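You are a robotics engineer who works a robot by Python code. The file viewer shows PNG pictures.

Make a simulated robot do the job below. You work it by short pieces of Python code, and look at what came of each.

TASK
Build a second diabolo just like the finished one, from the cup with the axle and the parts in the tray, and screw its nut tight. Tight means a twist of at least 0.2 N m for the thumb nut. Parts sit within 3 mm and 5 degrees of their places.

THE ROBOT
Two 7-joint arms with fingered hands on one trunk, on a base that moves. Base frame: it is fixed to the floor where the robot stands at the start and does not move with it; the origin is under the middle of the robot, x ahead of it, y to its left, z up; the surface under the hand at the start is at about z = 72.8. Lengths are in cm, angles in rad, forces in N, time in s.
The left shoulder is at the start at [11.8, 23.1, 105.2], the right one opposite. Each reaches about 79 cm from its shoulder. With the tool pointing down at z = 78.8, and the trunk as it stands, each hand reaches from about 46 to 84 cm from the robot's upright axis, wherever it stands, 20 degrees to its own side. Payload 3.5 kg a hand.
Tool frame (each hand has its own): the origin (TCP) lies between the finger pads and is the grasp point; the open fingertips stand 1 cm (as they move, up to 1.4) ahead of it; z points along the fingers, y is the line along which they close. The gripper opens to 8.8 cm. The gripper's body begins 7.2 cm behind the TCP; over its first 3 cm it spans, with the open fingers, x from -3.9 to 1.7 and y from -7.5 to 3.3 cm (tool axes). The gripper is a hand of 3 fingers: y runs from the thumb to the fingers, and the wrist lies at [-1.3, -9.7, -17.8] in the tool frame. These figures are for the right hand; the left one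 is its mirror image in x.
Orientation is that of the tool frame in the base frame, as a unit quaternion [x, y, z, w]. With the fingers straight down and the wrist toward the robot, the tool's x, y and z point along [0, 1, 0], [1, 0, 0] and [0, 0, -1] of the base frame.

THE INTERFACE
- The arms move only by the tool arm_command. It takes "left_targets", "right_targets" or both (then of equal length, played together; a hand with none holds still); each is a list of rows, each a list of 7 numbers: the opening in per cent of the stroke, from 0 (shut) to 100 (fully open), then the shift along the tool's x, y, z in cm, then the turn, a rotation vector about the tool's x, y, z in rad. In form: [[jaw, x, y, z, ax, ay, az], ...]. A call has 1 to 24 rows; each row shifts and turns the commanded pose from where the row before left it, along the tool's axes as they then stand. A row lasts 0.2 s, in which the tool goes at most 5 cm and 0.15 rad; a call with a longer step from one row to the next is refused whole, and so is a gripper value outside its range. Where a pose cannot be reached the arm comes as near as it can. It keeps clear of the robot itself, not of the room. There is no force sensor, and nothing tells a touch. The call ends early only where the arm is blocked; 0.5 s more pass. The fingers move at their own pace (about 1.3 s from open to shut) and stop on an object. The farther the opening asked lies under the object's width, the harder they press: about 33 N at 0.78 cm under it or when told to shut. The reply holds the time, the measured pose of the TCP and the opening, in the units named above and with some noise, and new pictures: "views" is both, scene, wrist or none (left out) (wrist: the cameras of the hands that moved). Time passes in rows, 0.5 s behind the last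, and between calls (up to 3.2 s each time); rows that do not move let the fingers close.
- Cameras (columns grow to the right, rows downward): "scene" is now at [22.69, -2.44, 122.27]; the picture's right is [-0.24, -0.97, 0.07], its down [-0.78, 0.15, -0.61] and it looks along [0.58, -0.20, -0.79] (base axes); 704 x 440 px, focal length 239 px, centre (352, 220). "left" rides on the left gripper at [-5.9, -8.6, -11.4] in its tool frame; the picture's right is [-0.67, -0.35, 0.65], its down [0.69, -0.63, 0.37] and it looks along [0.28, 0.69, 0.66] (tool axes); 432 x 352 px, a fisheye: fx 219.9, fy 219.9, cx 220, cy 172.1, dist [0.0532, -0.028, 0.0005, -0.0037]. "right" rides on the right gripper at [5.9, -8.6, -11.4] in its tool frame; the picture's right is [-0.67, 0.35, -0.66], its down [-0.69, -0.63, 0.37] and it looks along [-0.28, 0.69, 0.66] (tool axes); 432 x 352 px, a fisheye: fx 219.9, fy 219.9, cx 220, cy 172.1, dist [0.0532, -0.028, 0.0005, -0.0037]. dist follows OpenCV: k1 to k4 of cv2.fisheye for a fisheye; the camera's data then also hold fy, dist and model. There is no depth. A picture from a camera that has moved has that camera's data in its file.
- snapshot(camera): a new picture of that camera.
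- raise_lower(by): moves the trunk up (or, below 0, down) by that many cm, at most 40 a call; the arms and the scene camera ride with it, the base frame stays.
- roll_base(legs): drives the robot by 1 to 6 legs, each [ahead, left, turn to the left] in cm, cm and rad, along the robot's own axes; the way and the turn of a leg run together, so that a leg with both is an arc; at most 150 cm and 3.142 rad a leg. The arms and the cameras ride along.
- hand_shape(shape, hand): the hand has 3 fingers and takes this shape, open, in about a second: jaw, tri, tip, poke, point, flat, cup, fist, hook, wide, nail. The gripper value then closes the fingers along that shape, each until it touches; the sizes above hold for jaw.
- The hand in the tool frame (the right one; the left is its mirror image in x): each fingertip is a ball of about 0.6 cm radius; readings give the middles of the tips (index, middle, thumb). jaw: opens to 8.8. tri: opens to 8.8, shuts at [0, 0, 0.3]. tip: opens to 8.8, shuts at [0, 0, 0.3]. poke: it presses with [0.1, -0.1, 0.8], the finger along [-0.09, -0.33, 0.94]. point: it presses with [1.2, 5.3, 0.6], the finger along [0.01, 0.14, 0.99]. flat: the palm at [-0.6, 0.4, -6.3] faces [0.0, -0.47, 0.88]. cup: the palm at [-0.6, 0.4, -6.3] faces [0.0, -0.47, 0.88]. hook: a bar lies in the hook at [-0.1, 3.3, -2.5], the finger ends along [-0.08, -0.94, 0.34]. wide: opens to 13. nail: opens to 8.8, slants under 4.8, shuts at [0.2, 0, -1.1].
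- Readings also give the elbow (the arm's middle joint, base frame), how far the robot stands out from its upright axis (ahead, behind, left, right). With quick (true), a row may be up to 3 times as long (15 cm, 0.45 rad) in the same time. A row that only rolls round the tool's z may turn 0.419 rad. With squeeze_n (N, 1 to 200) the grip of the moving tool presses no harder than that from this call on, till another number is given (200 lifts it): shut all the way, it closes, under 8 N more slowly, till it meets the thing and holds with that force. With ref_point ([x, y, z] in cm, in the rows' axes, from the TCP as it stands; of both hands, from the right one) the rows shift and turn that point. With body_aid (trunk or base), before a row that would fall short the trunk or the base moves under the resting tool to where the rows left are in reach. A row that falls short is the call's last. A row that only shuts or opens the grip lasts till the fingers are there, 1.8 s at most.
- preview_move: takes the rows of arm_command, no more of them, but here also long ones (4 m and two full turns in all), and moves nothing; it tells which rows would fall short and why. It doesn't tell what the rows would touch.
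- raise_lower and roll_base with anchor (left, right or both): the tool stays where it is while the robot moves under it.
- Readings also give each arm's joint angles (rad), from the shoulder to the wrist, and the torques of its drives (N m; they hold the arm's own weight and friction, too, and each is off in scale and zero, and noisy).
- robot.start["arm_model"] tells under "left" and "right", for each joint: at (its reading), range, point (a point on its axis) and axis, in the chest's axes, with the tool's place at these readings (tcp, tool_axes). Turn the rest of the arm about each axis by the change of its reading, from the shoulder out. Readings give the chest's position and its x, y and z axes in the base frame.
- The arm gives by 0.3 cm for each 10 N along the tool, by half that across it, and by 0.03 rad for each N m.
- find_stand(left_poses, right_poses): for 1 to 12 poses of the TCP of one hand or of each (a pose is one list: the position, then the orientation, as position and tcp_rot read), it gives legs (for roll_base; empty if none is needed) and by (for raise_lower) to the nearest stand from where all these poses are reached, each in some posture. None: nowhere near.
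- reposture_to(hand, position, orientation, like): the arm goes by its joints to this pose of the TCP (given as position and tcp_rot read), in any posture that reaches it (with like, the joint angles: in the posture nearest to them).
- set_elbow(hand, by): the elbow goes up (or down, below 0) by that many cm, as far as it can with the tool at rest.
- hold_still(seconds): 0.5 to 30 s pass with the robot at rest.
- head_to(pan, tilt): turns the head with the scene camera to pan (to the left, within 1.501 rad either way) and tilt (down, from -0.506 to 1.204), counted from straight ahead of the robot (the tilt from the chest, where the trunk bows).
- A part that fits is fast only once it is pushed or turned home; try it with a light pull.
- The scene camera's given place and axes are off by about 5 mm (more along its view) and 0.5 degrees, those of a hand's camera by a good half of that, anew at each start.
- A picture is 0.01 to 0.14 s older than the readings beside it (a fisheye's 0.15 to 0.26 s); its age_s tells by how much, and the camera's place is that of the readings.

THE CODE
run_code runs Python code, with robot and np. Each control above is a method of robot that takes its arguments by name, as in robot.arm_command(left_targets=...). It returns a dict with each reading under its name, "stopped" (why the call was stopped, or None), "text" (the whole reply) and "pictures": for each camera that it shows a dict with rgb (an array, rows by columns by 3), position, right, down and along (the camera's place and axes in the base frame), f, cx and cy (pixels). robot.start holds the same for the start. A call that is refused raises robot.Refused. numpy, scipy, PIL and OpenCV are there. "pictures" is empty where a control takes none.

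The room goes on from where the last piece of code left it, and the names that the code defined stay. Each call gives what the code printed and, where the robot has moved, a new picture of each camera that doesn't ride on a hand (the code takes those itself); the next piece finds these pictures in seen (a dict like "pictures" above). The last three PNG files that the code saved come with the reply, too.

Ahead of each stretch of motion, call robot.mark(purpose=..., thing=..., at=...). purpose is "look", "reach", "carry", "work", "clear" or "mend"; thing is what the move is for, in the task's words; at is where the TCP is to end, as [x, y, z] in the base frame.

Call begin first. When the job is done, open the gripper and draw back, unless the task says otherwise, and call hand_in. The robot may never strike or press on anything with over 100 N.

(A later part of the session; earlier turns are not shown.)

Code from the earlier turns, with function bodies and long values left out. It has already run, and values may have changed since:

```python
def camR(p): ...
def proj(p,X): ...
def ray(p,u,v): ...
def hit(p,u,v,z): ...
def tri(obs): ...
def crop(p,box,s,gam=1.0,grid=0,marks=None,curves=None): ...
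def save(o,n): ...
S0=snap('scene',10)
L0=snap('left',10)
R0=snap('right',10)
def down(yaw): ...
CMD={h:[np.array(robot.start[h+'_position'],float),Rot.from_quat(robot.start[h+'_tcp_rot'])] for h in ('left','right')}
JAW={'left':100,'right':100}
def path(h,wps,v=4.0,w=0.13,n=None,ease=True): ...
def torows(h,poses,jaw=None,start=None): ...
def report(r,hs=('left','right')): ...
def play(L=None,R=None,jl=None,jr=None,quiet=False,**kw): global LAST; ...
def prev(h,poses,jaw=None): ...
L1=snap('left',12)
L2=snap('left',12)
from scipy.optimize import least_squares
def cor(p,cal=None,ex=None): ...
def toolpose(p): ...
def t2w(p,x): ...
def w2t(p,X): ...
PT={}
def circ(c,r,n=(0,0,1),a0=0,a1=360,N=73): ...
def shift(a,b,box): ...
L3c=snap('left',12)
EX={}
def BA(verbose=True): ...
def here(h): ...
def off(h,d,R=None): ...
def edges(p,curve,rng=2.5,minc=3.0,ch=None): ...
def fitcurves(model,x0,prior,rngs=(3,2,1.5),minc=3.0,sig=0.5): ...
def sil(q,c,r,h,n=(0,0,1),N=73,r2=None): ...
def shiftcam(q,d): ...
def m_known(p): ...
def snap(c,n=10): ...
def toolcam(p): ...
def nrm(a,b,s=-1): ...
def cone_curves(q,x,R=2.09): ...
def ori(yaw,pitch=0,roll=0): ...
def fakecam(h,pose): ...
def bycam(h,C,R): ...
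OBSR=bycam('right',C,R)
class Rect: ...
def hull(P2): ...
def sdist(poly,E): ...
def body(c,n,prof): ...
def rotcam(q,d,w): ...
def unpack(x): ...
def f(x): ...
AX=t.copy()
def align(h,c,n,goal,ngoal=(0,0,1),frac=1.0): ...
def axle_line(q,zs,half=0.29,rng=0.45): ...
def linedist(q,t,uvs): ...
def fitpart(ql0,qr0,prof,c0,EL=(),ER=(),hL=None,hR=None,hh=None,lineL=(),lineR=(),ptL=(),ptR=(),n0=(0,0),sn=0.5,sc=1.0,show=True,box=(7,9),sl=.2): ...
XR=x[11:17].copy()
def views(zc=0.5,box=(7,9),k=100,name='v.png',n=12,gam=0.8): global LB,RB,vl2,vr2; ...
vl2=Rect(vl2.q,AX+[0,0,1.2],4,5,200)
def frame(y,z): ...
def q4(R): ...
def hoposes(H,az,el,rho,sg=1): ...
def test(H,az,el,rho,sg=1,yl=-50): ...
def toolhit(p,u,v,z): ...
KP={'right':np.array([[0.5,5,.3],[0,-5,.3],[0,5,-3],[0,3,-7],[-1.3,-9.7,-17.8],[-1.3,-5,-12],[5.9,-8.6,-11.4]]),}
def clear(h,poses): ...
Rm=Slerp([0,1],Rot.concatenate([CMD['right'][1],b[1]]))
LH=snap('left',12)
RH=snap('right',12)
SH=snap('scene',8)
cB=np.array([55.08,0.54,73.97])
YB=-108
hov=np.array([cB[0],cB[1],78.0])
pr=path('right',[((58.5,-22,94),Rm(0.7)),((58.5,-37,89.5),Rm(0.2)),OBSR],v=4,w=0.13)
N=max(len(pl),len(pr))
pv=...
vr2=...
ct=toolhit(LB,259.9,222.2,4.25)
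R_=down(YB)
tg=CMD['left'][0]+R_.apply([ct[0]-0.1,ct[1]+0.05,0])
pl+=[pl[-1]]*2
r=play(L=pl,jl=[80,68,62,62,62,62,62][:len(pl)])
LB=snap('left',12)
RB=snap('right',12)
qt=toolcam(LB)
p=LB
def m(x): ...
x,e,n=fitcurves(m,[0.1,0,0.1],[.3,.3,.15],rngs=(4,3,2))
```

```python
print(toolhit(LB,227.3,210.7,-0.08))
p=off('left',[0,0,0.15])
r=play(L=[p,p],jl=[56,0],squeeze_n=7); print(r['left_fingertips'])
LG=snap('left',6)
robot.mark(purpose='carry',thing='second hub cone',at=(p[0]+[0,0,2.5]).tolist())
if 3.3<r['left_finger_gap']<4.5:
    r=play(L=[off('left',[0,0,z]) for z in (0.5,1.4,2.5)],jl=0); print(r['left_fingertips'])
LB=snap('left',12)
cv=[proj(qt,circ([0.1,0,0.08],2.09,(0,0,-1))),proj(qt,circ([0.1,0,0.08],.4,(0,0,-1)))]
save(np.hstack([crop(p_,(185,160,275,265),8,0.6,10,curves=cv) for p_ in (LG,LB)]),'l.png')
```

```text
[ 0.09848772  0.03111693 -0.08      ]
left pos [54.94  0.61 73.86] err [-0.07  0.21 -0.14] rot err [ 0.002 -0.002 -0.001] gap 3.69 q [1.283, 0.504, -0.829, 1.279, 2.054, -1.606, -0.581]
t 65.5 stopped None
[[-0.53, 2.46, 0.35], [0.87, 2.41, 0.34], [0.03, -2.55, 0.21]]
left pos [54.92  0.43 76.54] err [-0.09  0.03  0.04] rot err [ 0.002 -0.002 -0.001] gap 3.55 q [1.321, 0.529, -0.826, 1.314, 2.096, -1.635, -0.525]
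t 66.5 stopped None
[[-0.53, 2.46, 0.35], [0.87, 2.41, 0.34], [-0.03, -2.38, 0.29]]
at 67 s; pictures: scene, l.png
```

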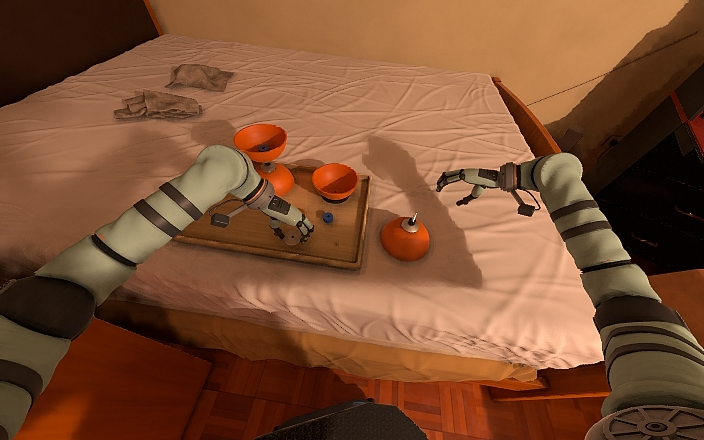

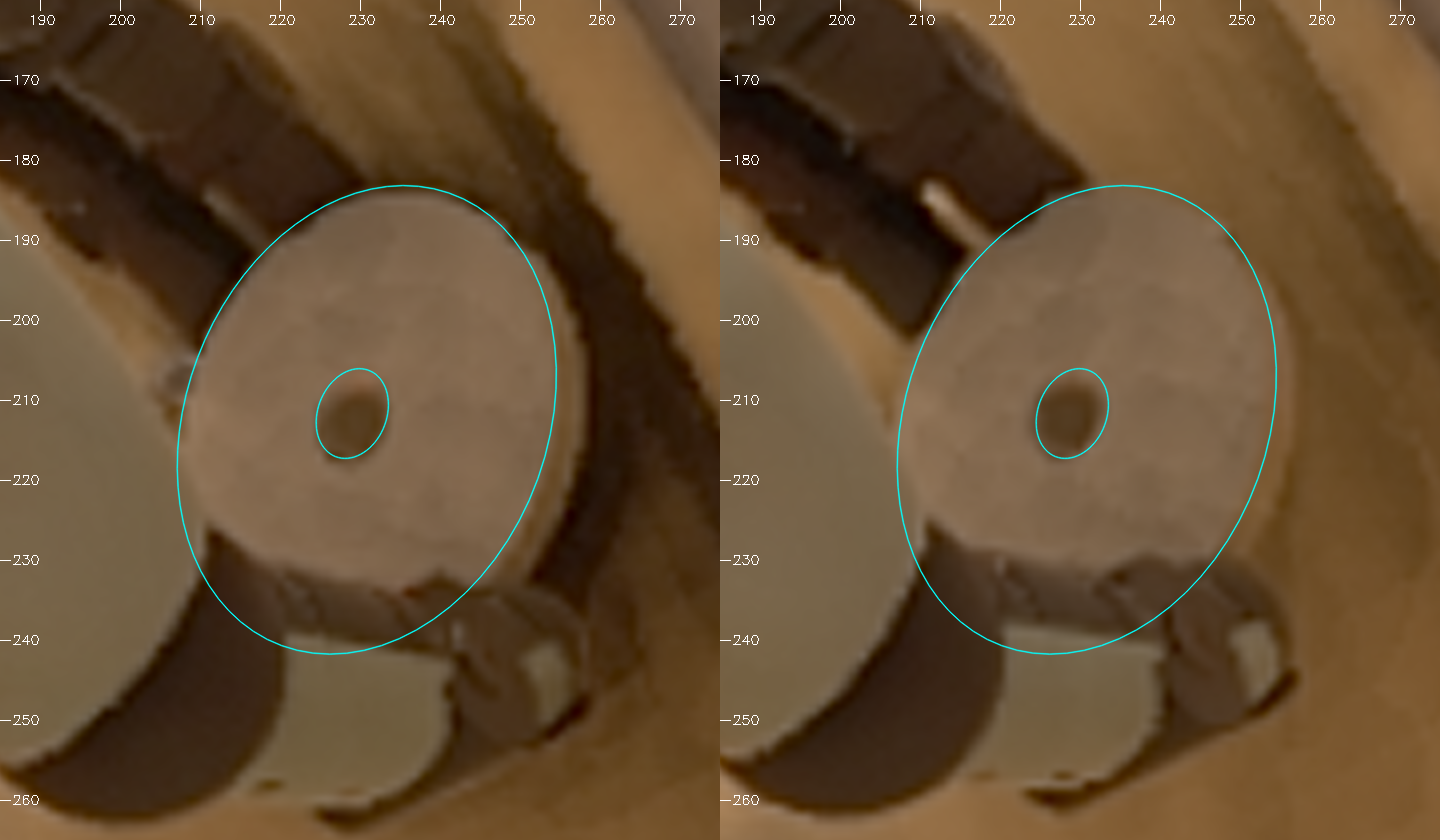

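```python
p0,R_=here('left')
tL=np.array([51.58+0.03,-27.67+0.03,AX[2]+2.25])
pl=path('left',[(p0+[0,-1,4],down(-103)),((53,-17,86),down(-72)),(tL+[0.2,1.8,0.7],down(-58)),(tL,down(-55))],v=3.0,w=0.12)
print(len(pl),prev('left',pl)['text'][:50])
robot.mark(purpose='carry',thing='second hub cone',at=tL.tolist())
r=play(L=pl+[pl[-1]]*2,jl=0); print(r['left_fingertips'])
views(0.3,(7,8),120,gam=0.7)
```

```text
12 every row is in reach
left fingertips at the last 
left pos [ 51.66 -27.55  85.45] err [0.05 0.09 0.08] rot err [-0.001  0.004  0.   ] gap 3.53 q [1.862, -0.031, -1.161, 0.983, 1.466, -1.225, 0.822]
t 70.1 stopped None
[[-0.53, 2.46, 0.35], [0.87, 2.41, 0.34], [-0.03, -2.38, 0.29]]
at 70 s; pictures: scene, l.png, r.png
```

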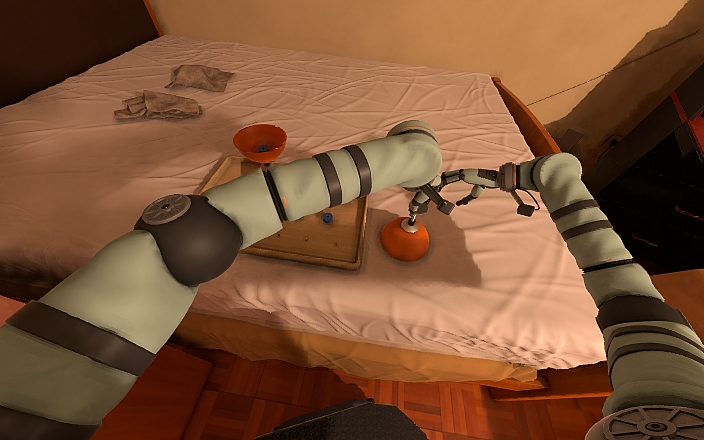

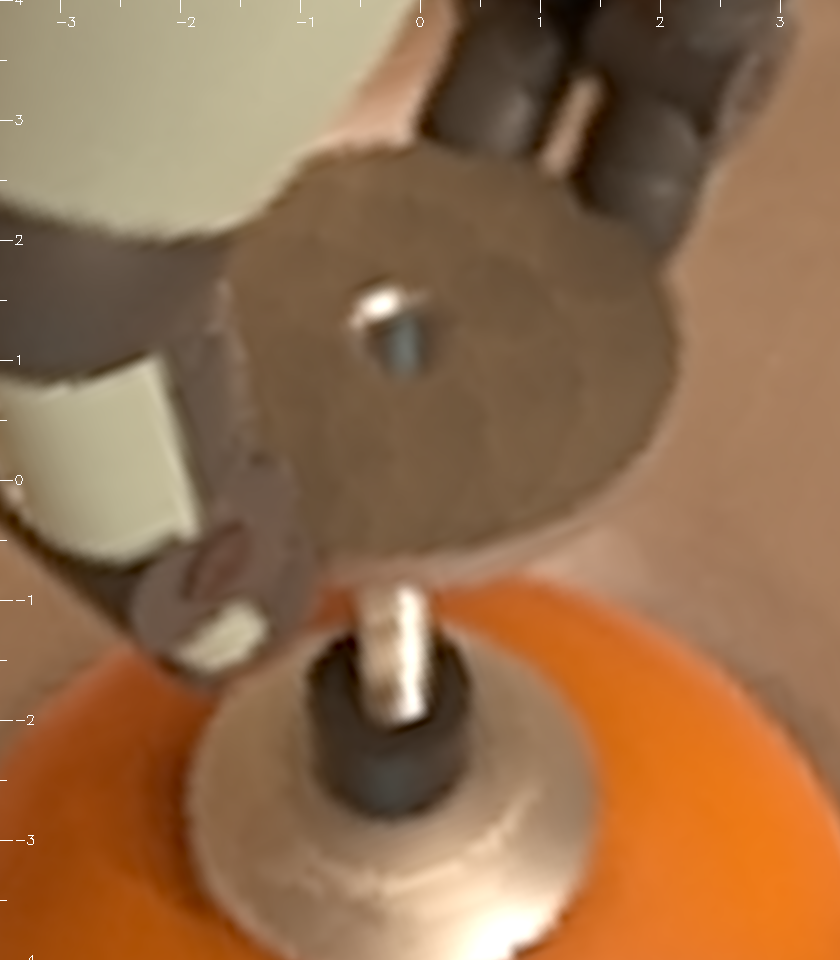

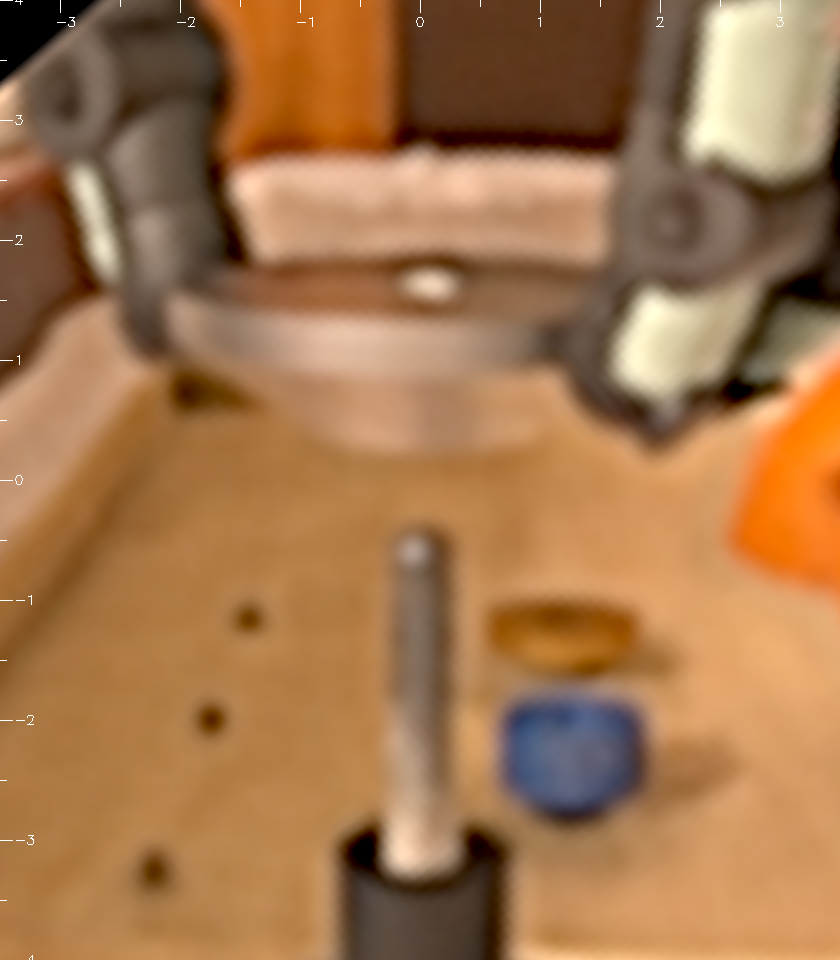

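```python
CONED=[(0,0.75),(0.8,2.09),(1.2,2.09)]
lr=axle_line(vr2.q,[0.5,0.9,1.3,1.7,2.1]); ll=axle_line(vl2.q,[1.3,1.6,1.9,2.2]); print([round(a,2) for _,a in lr],[round(a,2) for _,a in ll])
EL=[vl2.px(*a) for a in [(320,152),(420,147),(520,168),(590,210),(660,280),(679,350),(665,430),(620,505),(560,548),(480,578),(400,586),(330,585)]]
ER=[vr2.px(*a) for a in [(300,264),(430,258),(560,264),(168,310),(172,345),(240,395),(300,432),(350,448),(430,455),(500,449),(560,425)]]
c,n,ql,qr=fitpart(vl2.q,vr2.q,CONED,AX+[0,0,.8],EL,ER,vl2.px(396,333),vr2.px(428,284),lineL=[u for u,_ in ll],lineR=[u for u,_ in lr],ptL=[(AX-[0,0,2.85],vl2.px(391,695))],ptR=[(AX,vr2.px(421,537))],sn=.1,box=(7,8))
```

```text
[np.float64(0.01), np.float64(0.02), np.float64(0.01), np.float64(0.02), np.float64(0.35)] [np.float64(-0.28), np.float64(-0.26), np.float64(-0.26), np.float64(-0.26)]
c-AX [ 0.002 -0.099  0.903] +- [0.043 0.04  0.061] n [ 0.011 -0.008  1.   ] +- [0.018 0.019] tilt 0.8 cams [ 0.06 -0.31 -0.14  0.01  0.07  0.2 ] rms 1.64
at 70 s; pictures: fit.png
```

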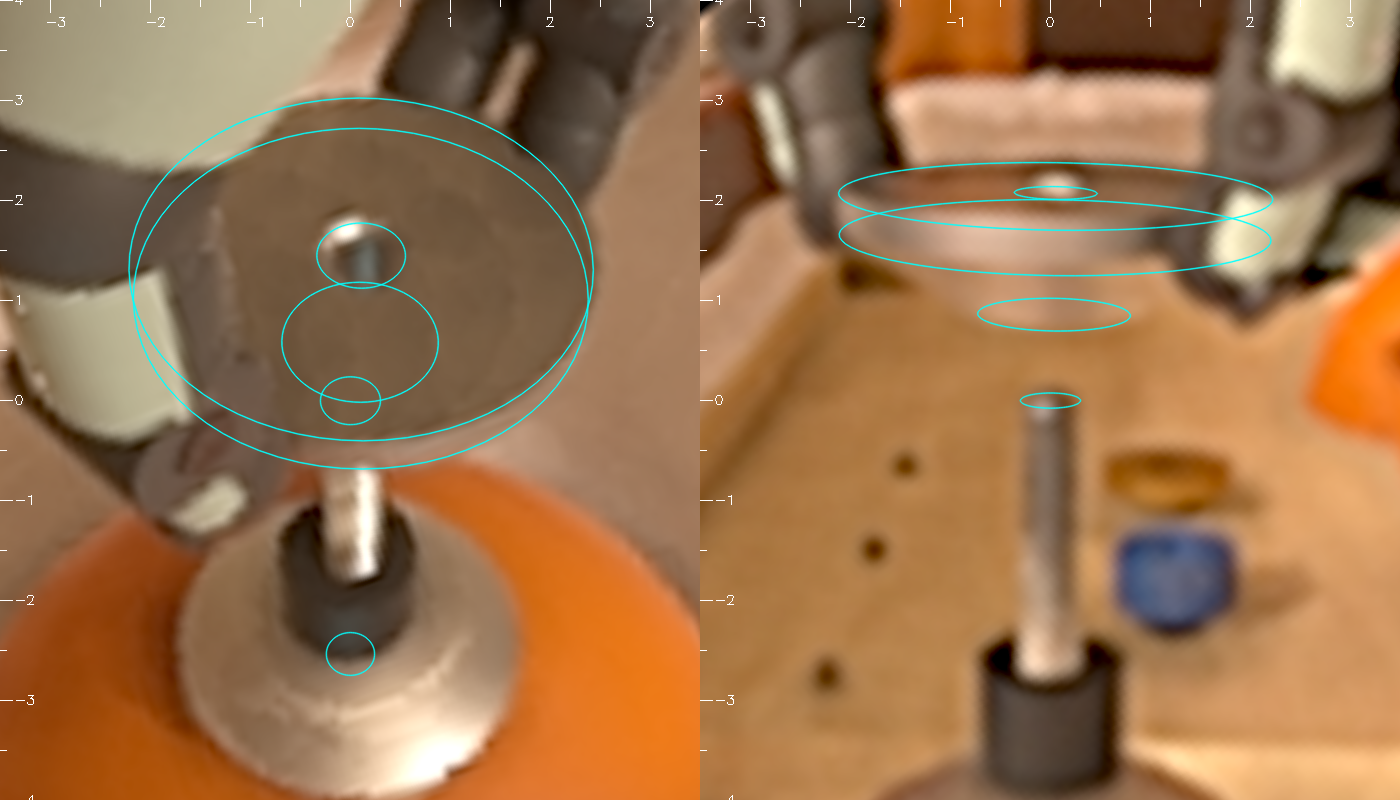

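```python
d=np.array([-0.01,0.08,0])
pl=[off('left',d+[0,0,-z]) for z in (0.4,0.75,1.05,1.35,1.7,1.7)]
r=play(L=pl,jl=0); print(r['left_fingertips'],r['left_joint torques'])
views(-0.5,(7,7),110,gam=0.7)
```

```text
left pos [ 51.57 -27.54  83.66] err [-0.03  0.02 -0.01] rot err [-0.001  0.004  0.   ] gap 3.53 q [1.908, -0.014, -1.307, 0.981, 1.531, -1.101, 0.827]
t 71.4 stopped None
[[-0.53, 2.46, 0.35], [0.87, 2.41, 0.34], [-0.03, -2.38, 0.29]] [13.12, 3.97, 5.11, 0.09, -0.14, 0.27, -0.03]
at 71 s; pictures: scene, l.png, r.png
```

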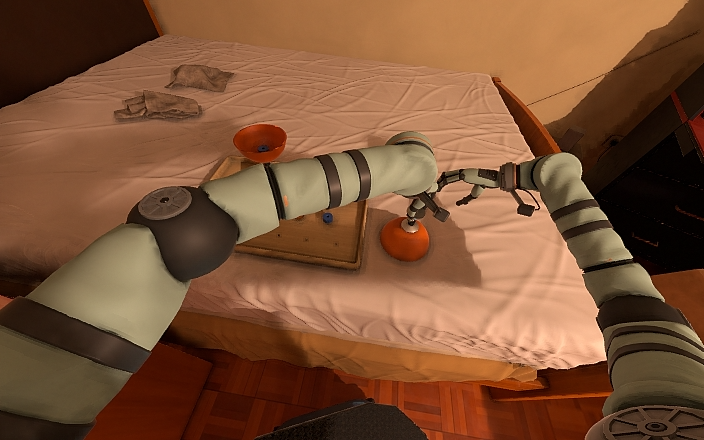

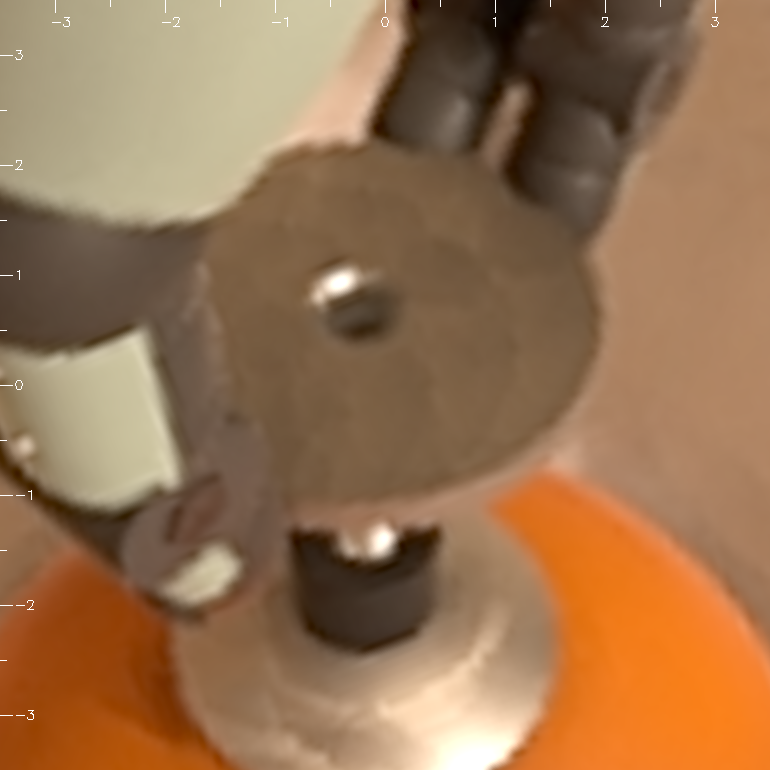

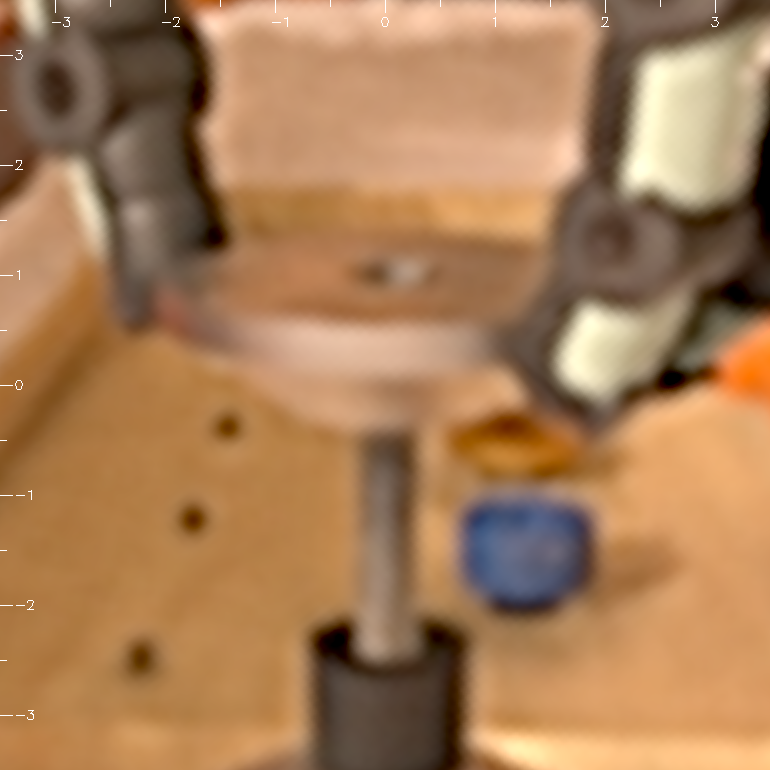

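```python
pl=[off('left',[0,0,-z]) for z in (0.6,1.3,1.8,2.0)]
robot.mark(purpose='carry',thing='second hub cone',at=pl[-1][0].tolist())
r=play(L=pl,jl=0); print(r['left_fingertips'],r['left_joint torques'])
views(-2,(7,7),110,gam=0.7)
F=PT['fnut']*[1,1,0]+[0,0,82]
v=Rect(cor(L3c),F+[0,0,0],15,15,70); save(v.img(gam=0.8),'f.png'); print(v.D,v.d)
```

```text
left pos [ 51.6  -27.49  81.65] err [ 0.    0.07 -0.02] rot err [-0.003  0.003 -0.002] gap 3.53 q [1.911, -0.021, -1.388, 0.965, 1.543, -1.021, 0.819]
t 72.5 stopped None
[[-0.53, 2.46, 0.35], [0.87, 2.41, 0.34], [-0.03, -2.38, 0.29]] [13.58, 3.9, 5.17, -0.25, -0.21, 0.19, 0.05]
28.77635707937694 [ 0.9682827   0.2261544  -0.10622055]
at 73 s; pictures: scene, l.png, r.png, f.png
```

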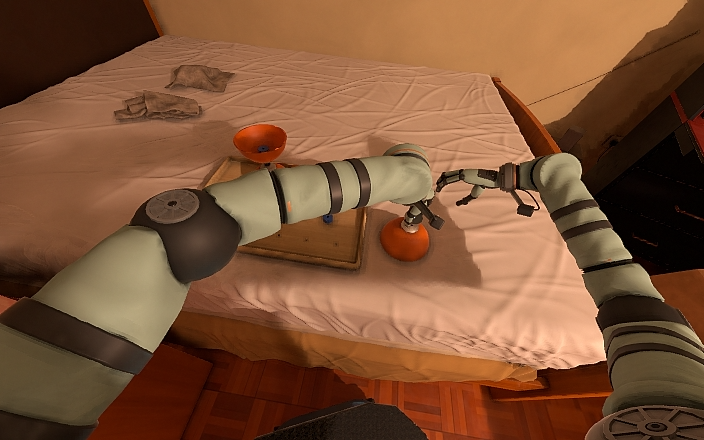

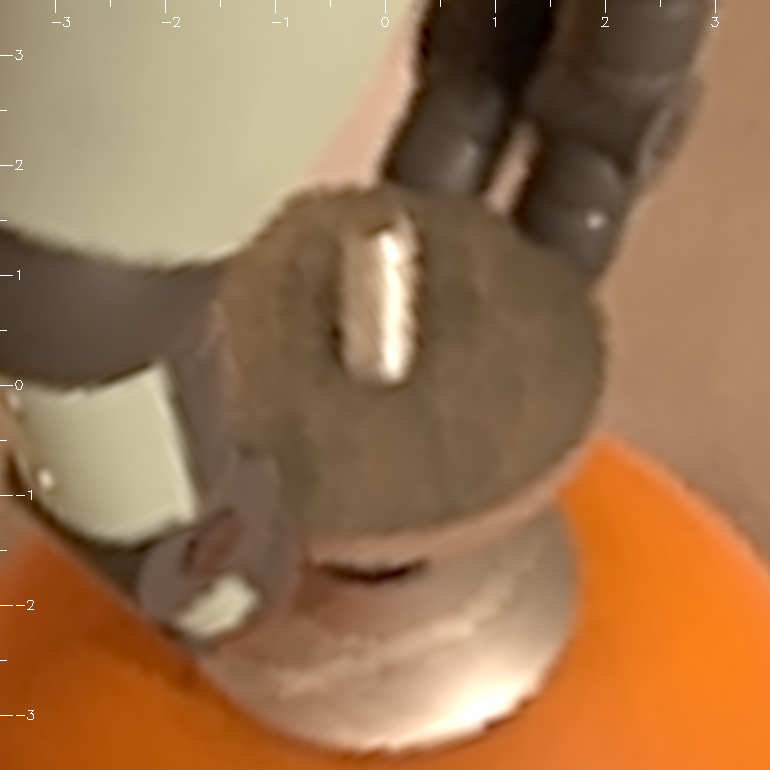

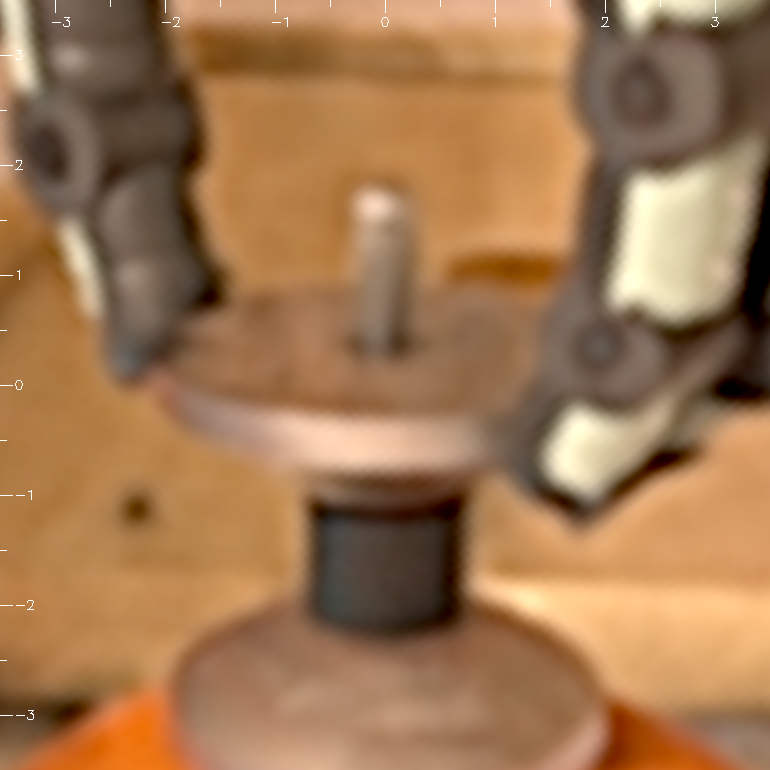

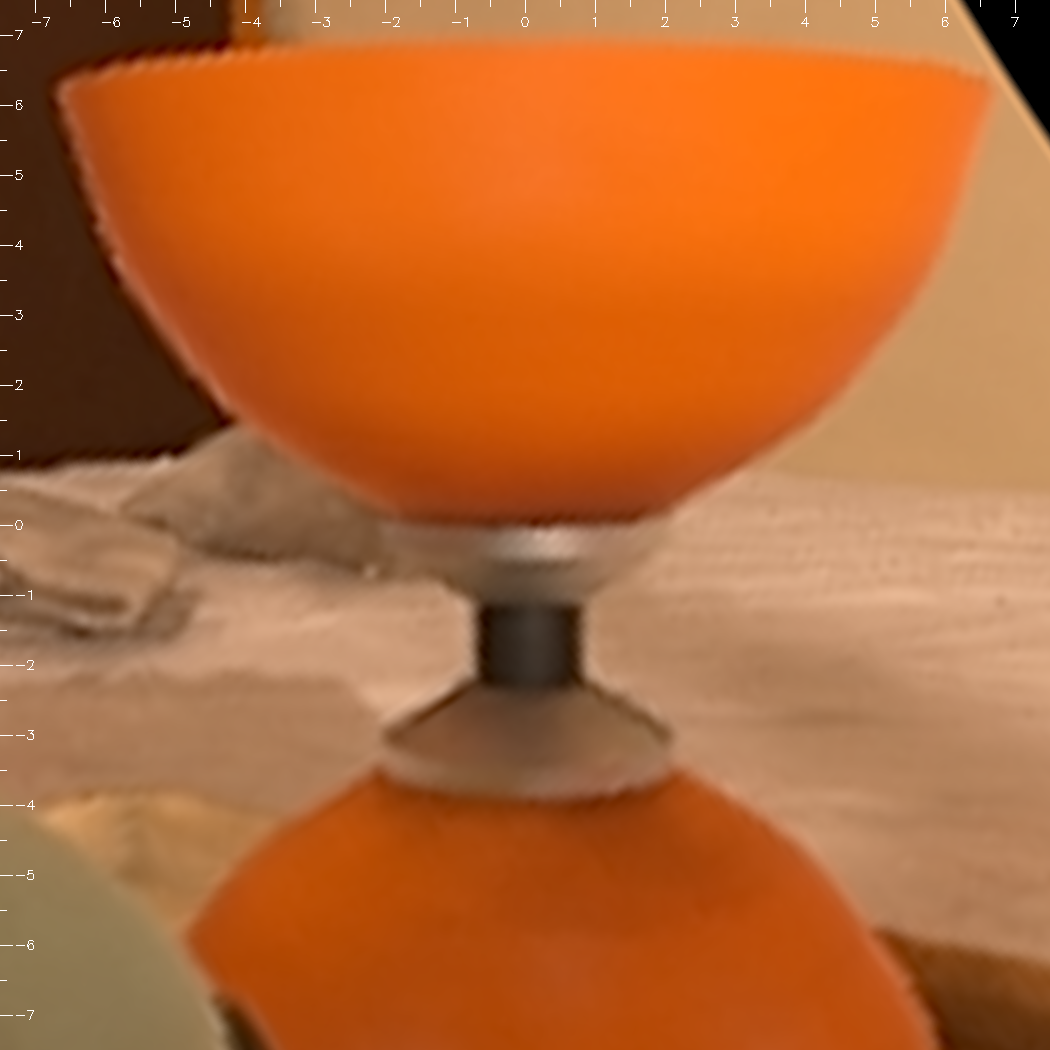

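```python
def resamp(poly,step=2.0):
    P_=np.vstack([poly,poly[:1]]); s=np.r_[0,np.cumsum(np.linalg.norm(np.diff(P_,axis=0),axis=1))]; t=np.arange(0,s[-1],step)
    return np.stack([np.interp(t,s,P_[:,0]),np.interp(t,s,P_[:,1])],1)
def fithull(model,x0,prior,rngs=(4,2.5,1.5),minc=4,extra=None,sig=.5,ret=False):
    """model(x) -> list of (picture, convex polygon, maskfn)"""
    x=np.array(x0,float); x0=x.copy(); prior=np.array(prior,float)
    for rg in rngs:
        E=[]
        for p,poly,mf in model(x):
            c=resamp(poly); e,n,ok=edges(p,c,rg,minc)
            if mf is not None: ok&=mf(c)
            E.append(e[ok])
        def f(y): return np.concatenate([sdist(poly,e)/sig for (p,poly,mf),e in zip(model(y),E) if len(e)]+[(y-x0)/prior]+([extra(y)] if extra else []))
        s=least_squares(f,x,loss='cauchy',x_scale=prior,max_nfev=25); x=s.x
    n=sum(len(e) for e in E); C=np.sqrt(np.diag(np.linalg.inv(s.jac.T@s.jac)))
    print('n',[len(e) for e in E],'med',np.median(np.abs(f(x)[:n]*sig)).round(2))
    return x,C,E
HS=[0,0.6,1.3,2.3,3.5,4.7]
q3=cor(L3c); q2=cor(L2,ex=EX['L2'])
def m(x):
    prof=list(zip(HS+[x[3]],x[4:11])); B=body(x[:3],(0,0,1),prof); o=[]
    for p,q in ((L3c,q3),(L2,q2)):
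        cc=proj(q,x[:3])[0]; o.append((p,hull(proj(q,B)),lambda c,cc=cc: np.linalg.norm(c-cc,axis=1)>17))
    return o
x,C,E=fithull(m,[F[0],F[1],82.1,5.9,2.05,3.0,4.0,4.8,5.6,6.05,6.35],[.05,.1,.03,.2,.05]+[.3]*6); print(x.round(2))
CUP=list(zip(HS+[x[3]],x[4:11])); CH,CR=x[3],x[10]
save(np.hstack([crop(p,b,5,0.8,0,curves=[np.vstack([poly,poly[:1]])]) for (p,poly,_),b in zip(m(x),((40,0,160,125),(70,10,190,135)))]),'f.png')
vs=[(L0,cor(L0)),(L1,cor(L1,ex=EX['L1'])),(L2,q2),(L3c,q3),(R0,cor(R0)),(S0,cor(S0))]
def m(x):
    B=body(x[:3],nrm(x[3],x[4],1),CUP); return [(p,hull(proj(q,B)),None) for p,q in vs]
x,C,E=fithull(m,[70.98,-12.86,72.9,0,0],[.3,.3,.3,.03,.03]); print(x.round(3),C.round(3)); CUPC=x[:3].copy()
ims=[]
for p,poly,_ in m(x):
    c=poly.mean(0); ims.append(crop(p,(c[0]-70,c[1]-60,c[0]+70,c[1]+60),3.5,0.8,0,curves=[np.vstack([poly,poly[:1]])])[:415,:485])
save(np.vstack([np.hstack(ims[:3]),np.hstack(ims[3:])]),'g.png')
```

```text
n [118, 110] med 0.12
[78.93  4.76 82.13  5.89  2.03  2.97  4.05  4.94  5.77  6.15  6.5 ]
n [80, 84, 104, 71, 68, 60] med 0.29
[ 70.808 -12.823  72.776   0.036  -0.024] [0.031 0.025 0.02  0.004 0.004]
at 73 s; pictures: f.png, g.png
```

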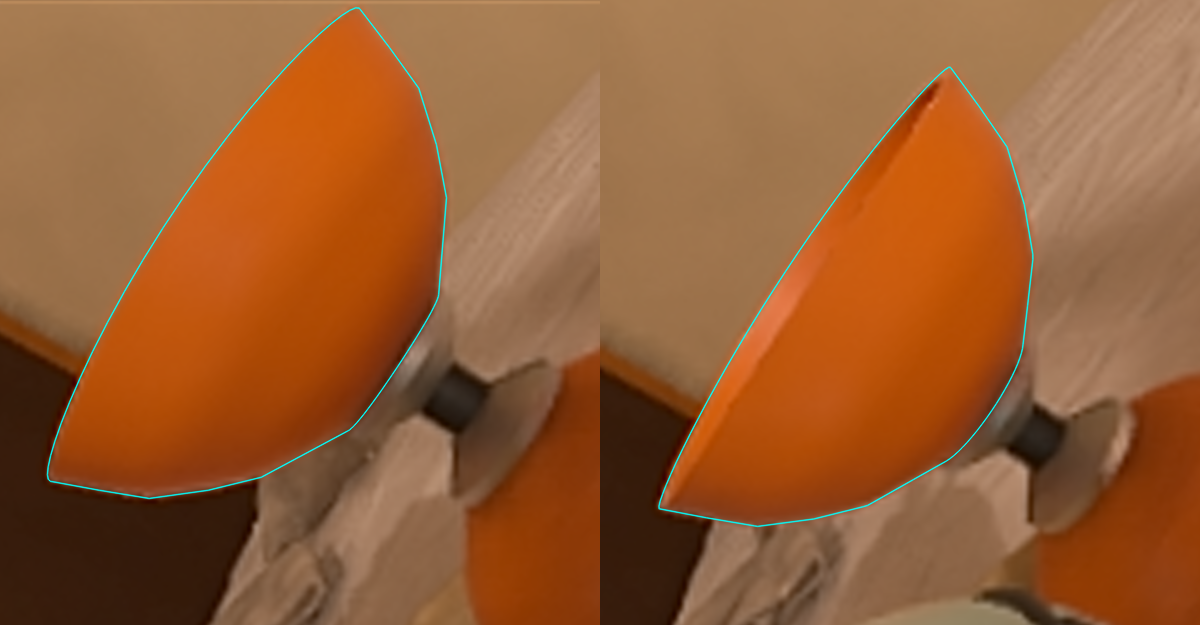

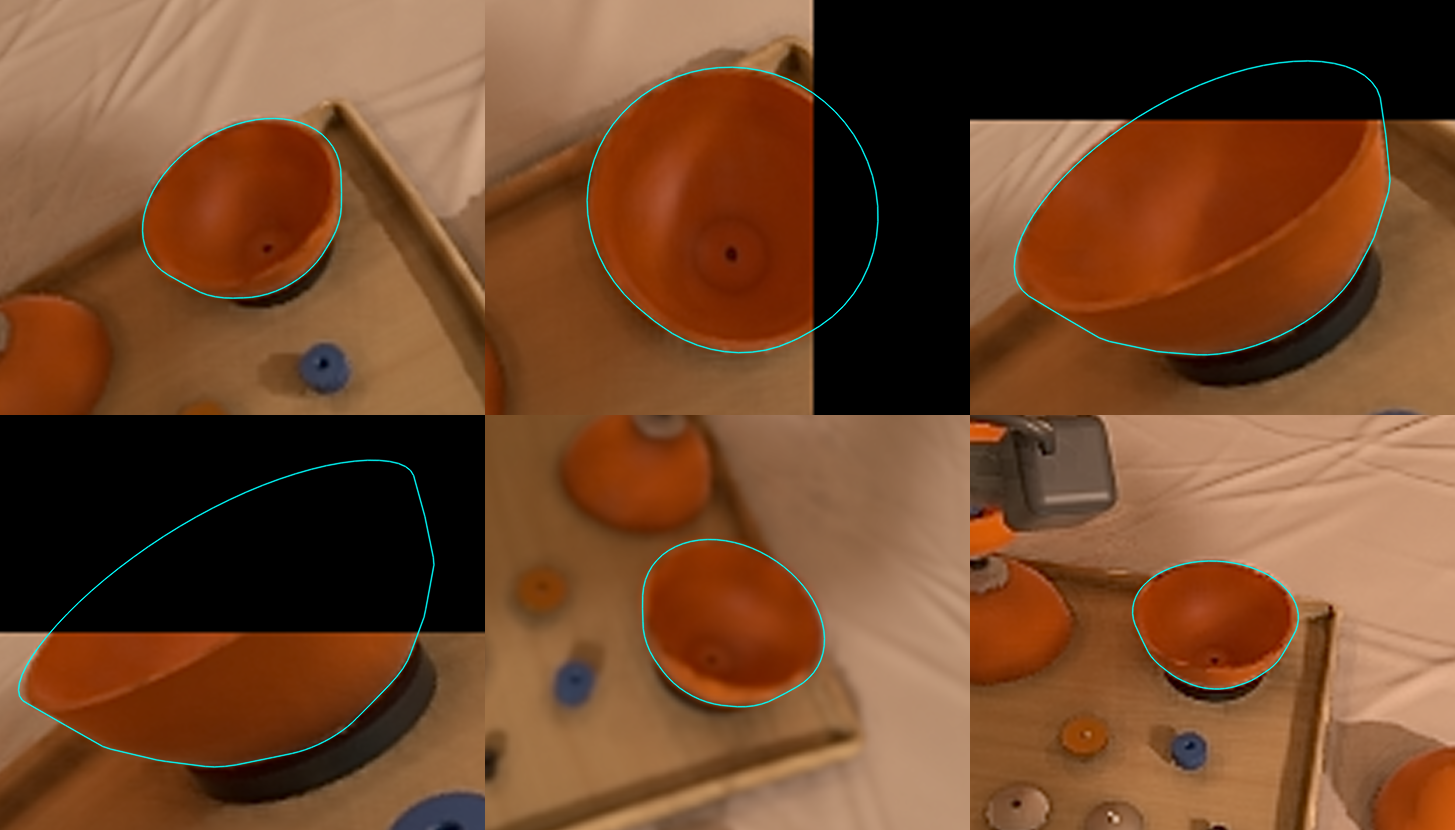

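```python
CUP0=list(CUP)
def m(x):
    B=body(x[:3],(0,0,1),[(h*x[3],r_*x[3]) for h,r_ in CUP0]); return [(p,hull(proj(q,B)),None) for p,q in vs]
x,C,E=fithull(m,[70.98,-12.86,72.9,0.98],[.3,.3,.3,.03]); print(x.round(3),C.round(3)); CUPC=x[:3].copy()
CUP=[(h*x[3],r_*x[3]) for h,r_ in CUP0]; CH,CR=CUP[-1]; print(np.round(CUP,2))
PITCH=17
def rimgrip(c,yaw,depth=1.5):
    R_=ori(yaw,PITCH); u=np.array([np.cos(np.radians(yaw)),np.sin(np.radians(yaw)),0])
    h=CH-depth; rmid=np.interp(h,[a for a,_ in CUP],[b for _,b in CUP])-0.17
    tipc=np.array(c)+[0,0,h]-u*rmid
    return (tipc-R_.apply([0.1,0,0.3]),R_)
g=rimgrip(CUPC,-35); pz=rimgrip(AX+[0,0,1],-40)
print(g[0],pz[0])
Lp=[off('left',[0,0,5]),(g[0]+[-2,1,8],g[1]),g,(g[0]+[0,0,14],g[1]),pz,(pz[0]-[0,0,2.7],pz[1])]
print(prev('left',Lp,30)['text'])
for yaw,pitch,az,d,z in ((52,22,250,19.5,88),(62,30,252,22,88),(65,35,255,22,88),(60,35,255,23,87.5)):
    R=ori(yaw,pitch); C=[AX[0]+d*np.cos(np.radians(az)),AX[1]+d*np.sin(np.radians(az)),z]
    pose=bycam('right',C,R); q=fakecam('right',pose); B=proj(q,body(AX+[0,0,1],(0,0,1),CUP))
    tips=pose[0]+R.apply(KP['right']); print(yaw,pitch,pose[0].round(1),B.min(0).round(),B.max(0).round(),np.hypot(*(B-[220,172]).T).max().round(),np.hypot(*(tips[:,:2]-AX[:2]).T).round(1),tips[:,2].round(0))
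```

```text
n [79, 83, 103, 72, 65, 61] med 0.2
[ 70.99  -12.899  72.779   0.984] [0.017 0.01  0.015 0.001]
[[0.   1.99]
 [0.59 2.92]
 [1.28 3.98]
 [2.26 4.85]
 [3.44 5.67]
 [4.62 6.05]
 [5.8  6.4 ]]
[66.12771961 -9.61644083 77.36400815] [ 47.26765569 -23.94096724  88.70991655]
every row is in reach
left fingertips at the last pose, as now bent (base frame): [[48.7, -25.8, 86.5], [49.6, -24.7, 86.5], [45.5, -22.4, 85.1]]
52 22 [ 57.3 -39.9  80.7] [125. -55.] [260.  73.] 238.0 [11.5 16.1 12.2 13.4 25.6 20.3 19.5] [82. 79. 85. 88. 94. 90. 88.]
62 30 [ 56.4 -39.7  82.4] [135.  -3.] [248. 111.] 187.0 [10.1 16.  11.3 13.5 28.1 21.8 22. ] [85. 80. 88. 90. 93. 90. 88.]
65 35 [ 57.2 -39.1  83.6] [120.  11.] [233. 125.] 180.0 [10.  15.4 11.3 13.7 28.5 22.  22. ] [86. 80. 89. 91. 93. 91. 88.]
60 35 [ 57.8 -41.   83.1] [111.  -5.] [221. 105.] 198.0 [12.2 17.3 13.4 15.6 29.8 23.6 23. ] [86. 80. 88. 91. 92. 90. 88.]
at 73 s; pictures: scene
```

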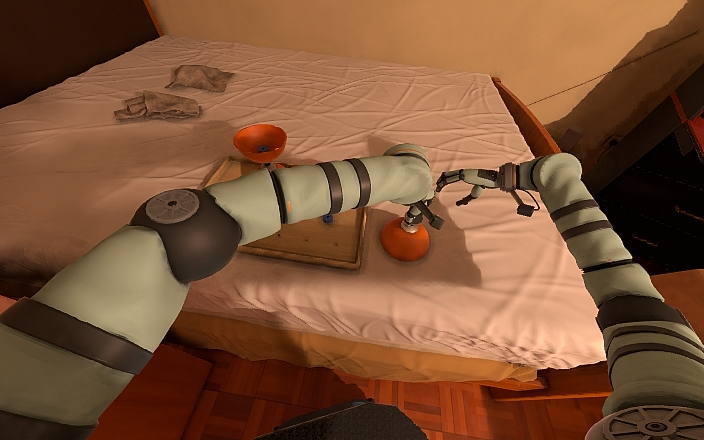

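```python
PITCH=23
g=rimgrip(CUPC,-35,1.6); p0,R_=here('left')
robot.mark(purpose='clear',thing='second hub cone',at=(p0+[0,0,4]).tolist())
r=play(L=[(p0,R_)],jl=60,quiet=True)
zt=g[1].apply([0,0,1]); pre=(g[0]-3.2*zt,g[1])
pl=path('left',[(p0+[0,0,2.2],R_),(p0+[1,1.5,4.5],ori(-53,3)),(g[0]-7*zt+[-2,-2,1],ori(-38,19)),pre],v=3.0)
R=ori(65,35); C=[AX[0]+23.5*np.cos(np.radians(255)),AX[1]+23.5*np.sin(np.radians(255)),88]; OBS2=bycam('right',C,R)
pr=path('right',[OBS2],v=1,w=0.05)
print(len(pl),len(pr),clear('left',pl[3:]),clear('right',pr),prev('right',pr)['text'][:40])
robot.mark(purpose='reach',thing='second cup',at=g[0].tolist())
r=play(L=pl+[pl[-1]]*2,R=pr,jl=[60,60,60]+list(np.linspace(58,38,len(pl)-3)),jr=np.linspace(58,30,len(pr)))
LB=snap('left',12); RB=snap('right',12); q=cor(LB)
save(crop(LB,(0,0,432,352),3,0.7,20,curves=[proj(q,circ(CUPC+[0,0,CH],CR))]),'l.png')
save(crop(RB,(0,0,432,352),3,0.7,20,marks=proj(cor(RB),AX)),'r.png')
```

```text
11 8 {'bed': 2.5, 'axle': 6.1, 'fin': 10.6, 'cup': 2.1} {'bed': 3.2, 'axle': 10.1, 'fin': 37.5, 'cup': 18.9} every row is in reach
right fingertips a
left pos [65.04 -8.84 80.25] err [-0.07  0.06  0.05] rot err [ 0.004  0.002 -0.001] gap 3.49 q [1.595, 0.548, -1.367, 1.471, 0.672, -0.826, 1.391]
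right pos [ 56.71 -40.55  83.82] err [-0.12 -0.03  0.23] rot err [ 0.002 -0.003  0.   ] gap 2.81 q [0.634, 1.012, 0.166, 1.155, 2.639, -1.766, -0.778]
t 76.6 stopped None
at 77 s; pictures: scene, l.png, r.png
```

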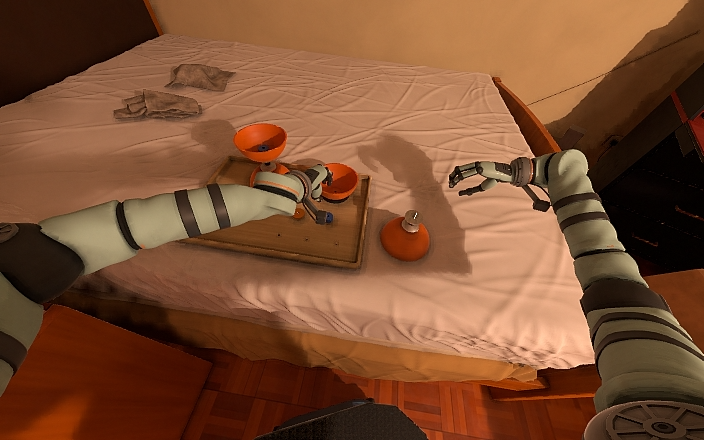

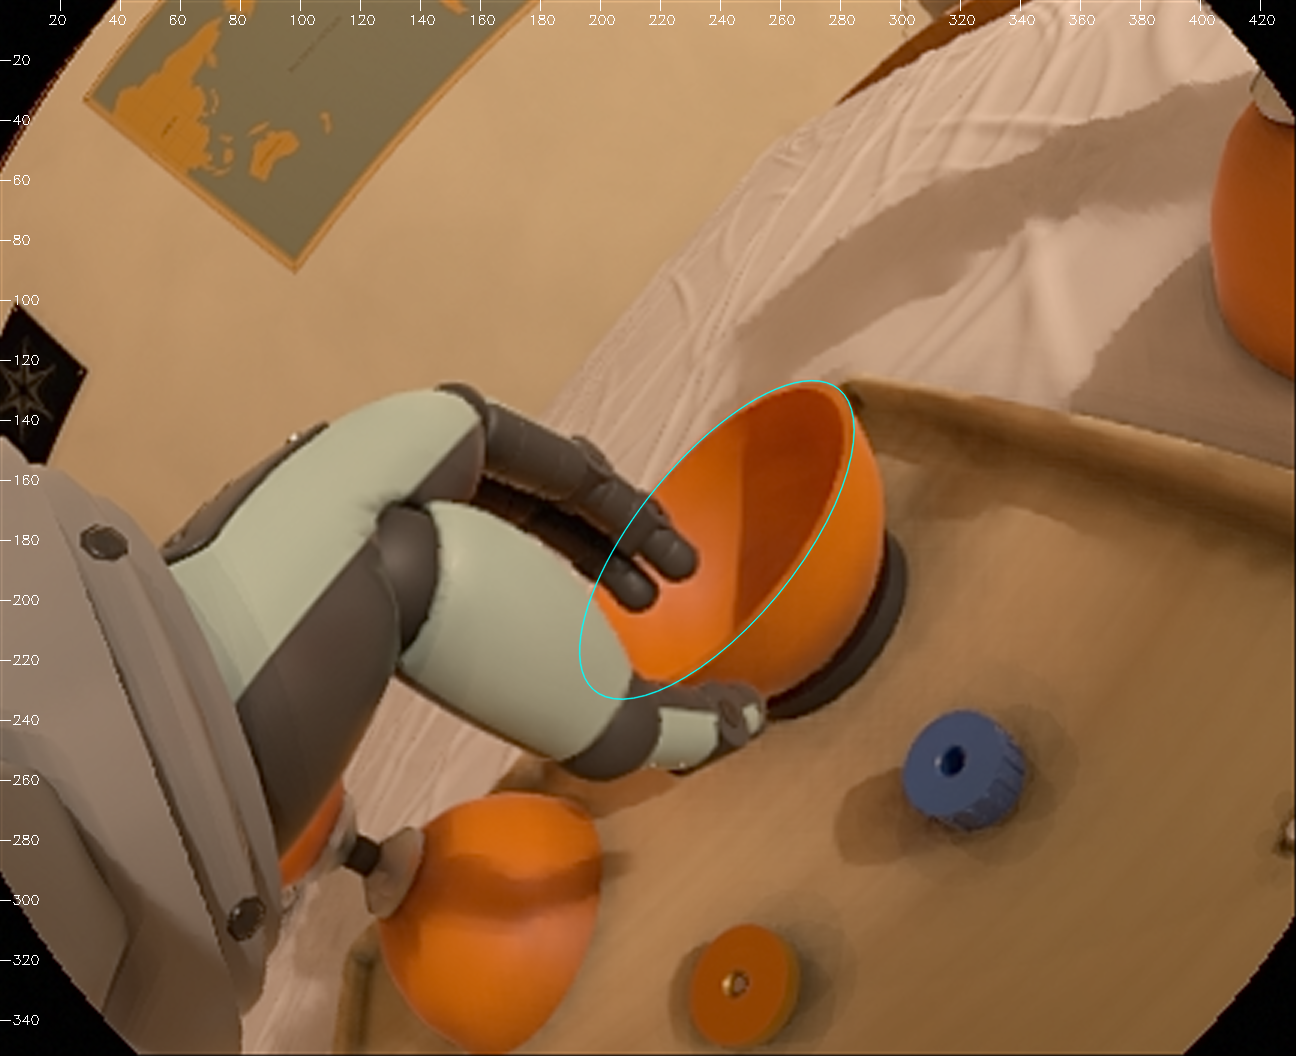

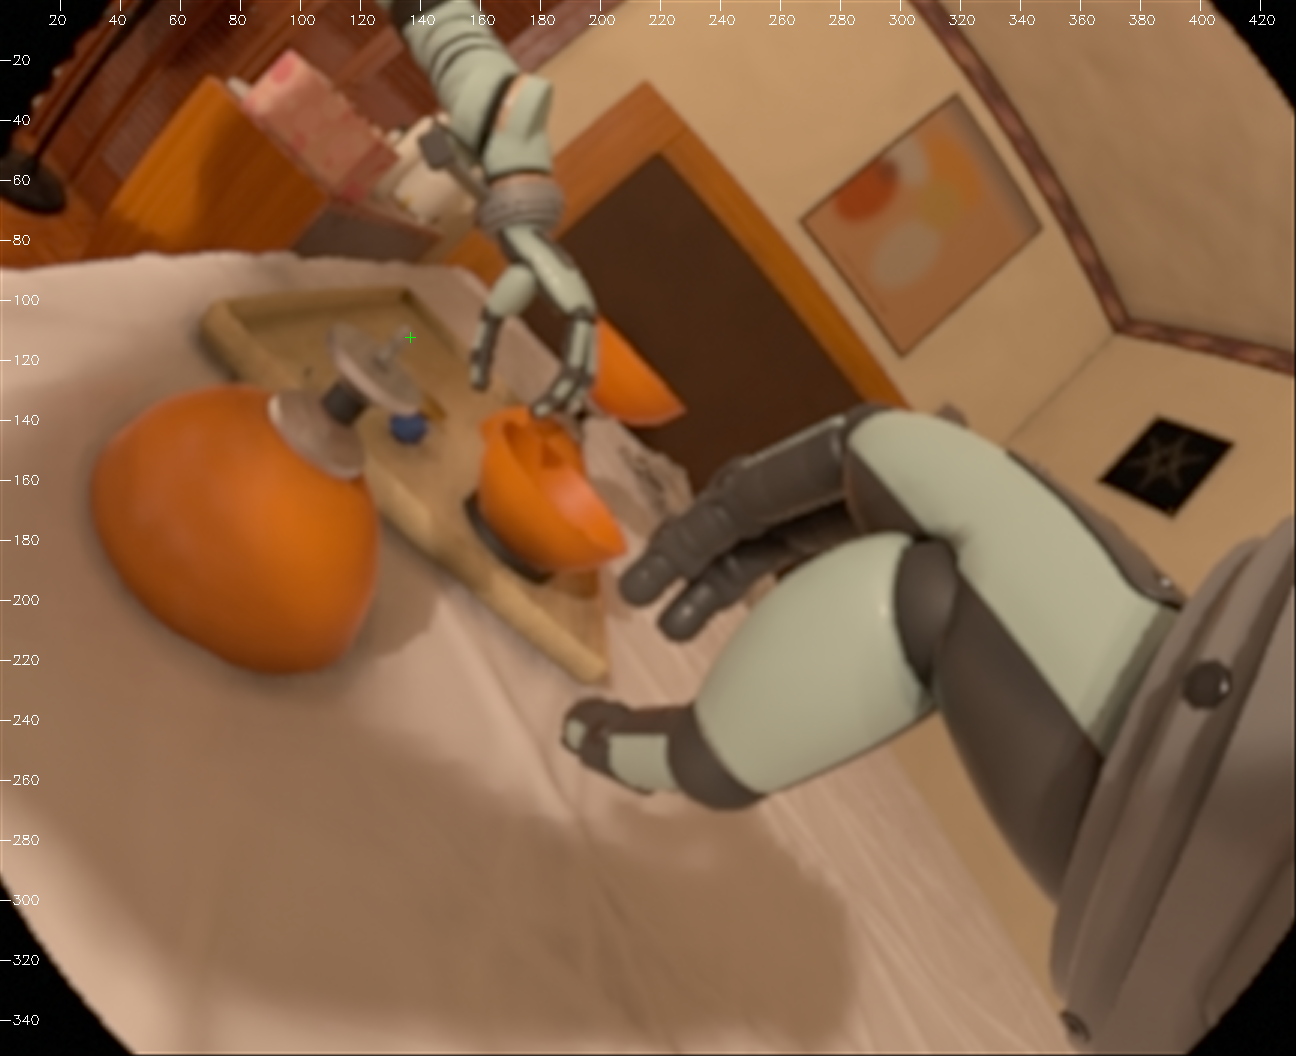

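```python
pl=path('left',[g],v=1.3); 
r=play(L=pl+[pl[-1]],jl=list(np.linspace(36,22,len(pl)))+[0],squeeze_n=28); print(r['left_fingertips'])
LG=snap('left',6)
robot.mark(purpose='carry',thing='second cup',at=(g[0]+[0,0,3.5]).tolist())
r=play(L=[off('left',[0,0,z]) for z in (0.5,1.5,2.7,3.5,3.5)],jl=0); print(r['left_fingertips'],r['left_joint torques'])
LB=snap('left',12); RB=snap('right',12)
def cupfit(p,q,c0,n0=(0,0),mf=None,sc=0.5,sn=0.15,rngs=(7,4,2.5,1.5)):
    def m(x): return [(p,hull(proj(q,body(x[:3],nrm(x[3],x[4],1),CUP))),mf)]
    x,C,E=fithull(m,[*c0,*n0],[sc]*3+[sn]*2,rngs=rngs); return x,m(x)[0][1]
q=cor(LB); qr=cor(RB)
cv=lambda q,c:[proj(q,circ(c+[0,0,CH],CR)),np.vstack([hull(proj(q,body(c,(0,0,1),CUP)))]*2)]
save(np.hstack([crop(LG,(150,100,310,260),4,0.7,20,curves=cv(cor(LG),CUPC)),crop(LB,(150,100,310,260),4,0.7,20,curves=cv(q,CUPC+[0,0,3.5]))]),'l.png')
save(Rect(qr,CUPC+[0,0,6],20,18,45).img(sharp=2,curves=[circ(CUPC+[0,0,3.5+h],r_) for h,r_ in (CUP[0],CUP[-1])]),'r.png')
```

```text
left pos [66.13 -9.51 77.34] err [0.   0.11 0.09] rot err [ 0.001  0.003 -0.002] gap 0.77 q [1.553, 0.48, -1.37, 1.354, 0.606, -0.75, 1.361]
t 79.4 stopped None
[[-0.27, 0.65, 0.03], [1.17, 0.52, 0.11], [-0.11, -0.47, -0.01]]
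left pos [66.04 -9.48 80.69] err [-0.09  0.14 -0.06] rot err [0.002 0.004 0.001] gap 0.49 q [1.627, 0.52, -1.375, 1.408, 0.707, -0.798, 1.36]
t 80.6 stopped None
[[-0.29, 0.67, 0.21], [0.75, 0.21, 0.25], [-0.35, -0.37, 0.03]] [15.84, 3.6, 6.51, 0.53, -0.44, 0.2, 0.0]
at 81 s; pictures: scene, l.png, r.png
```

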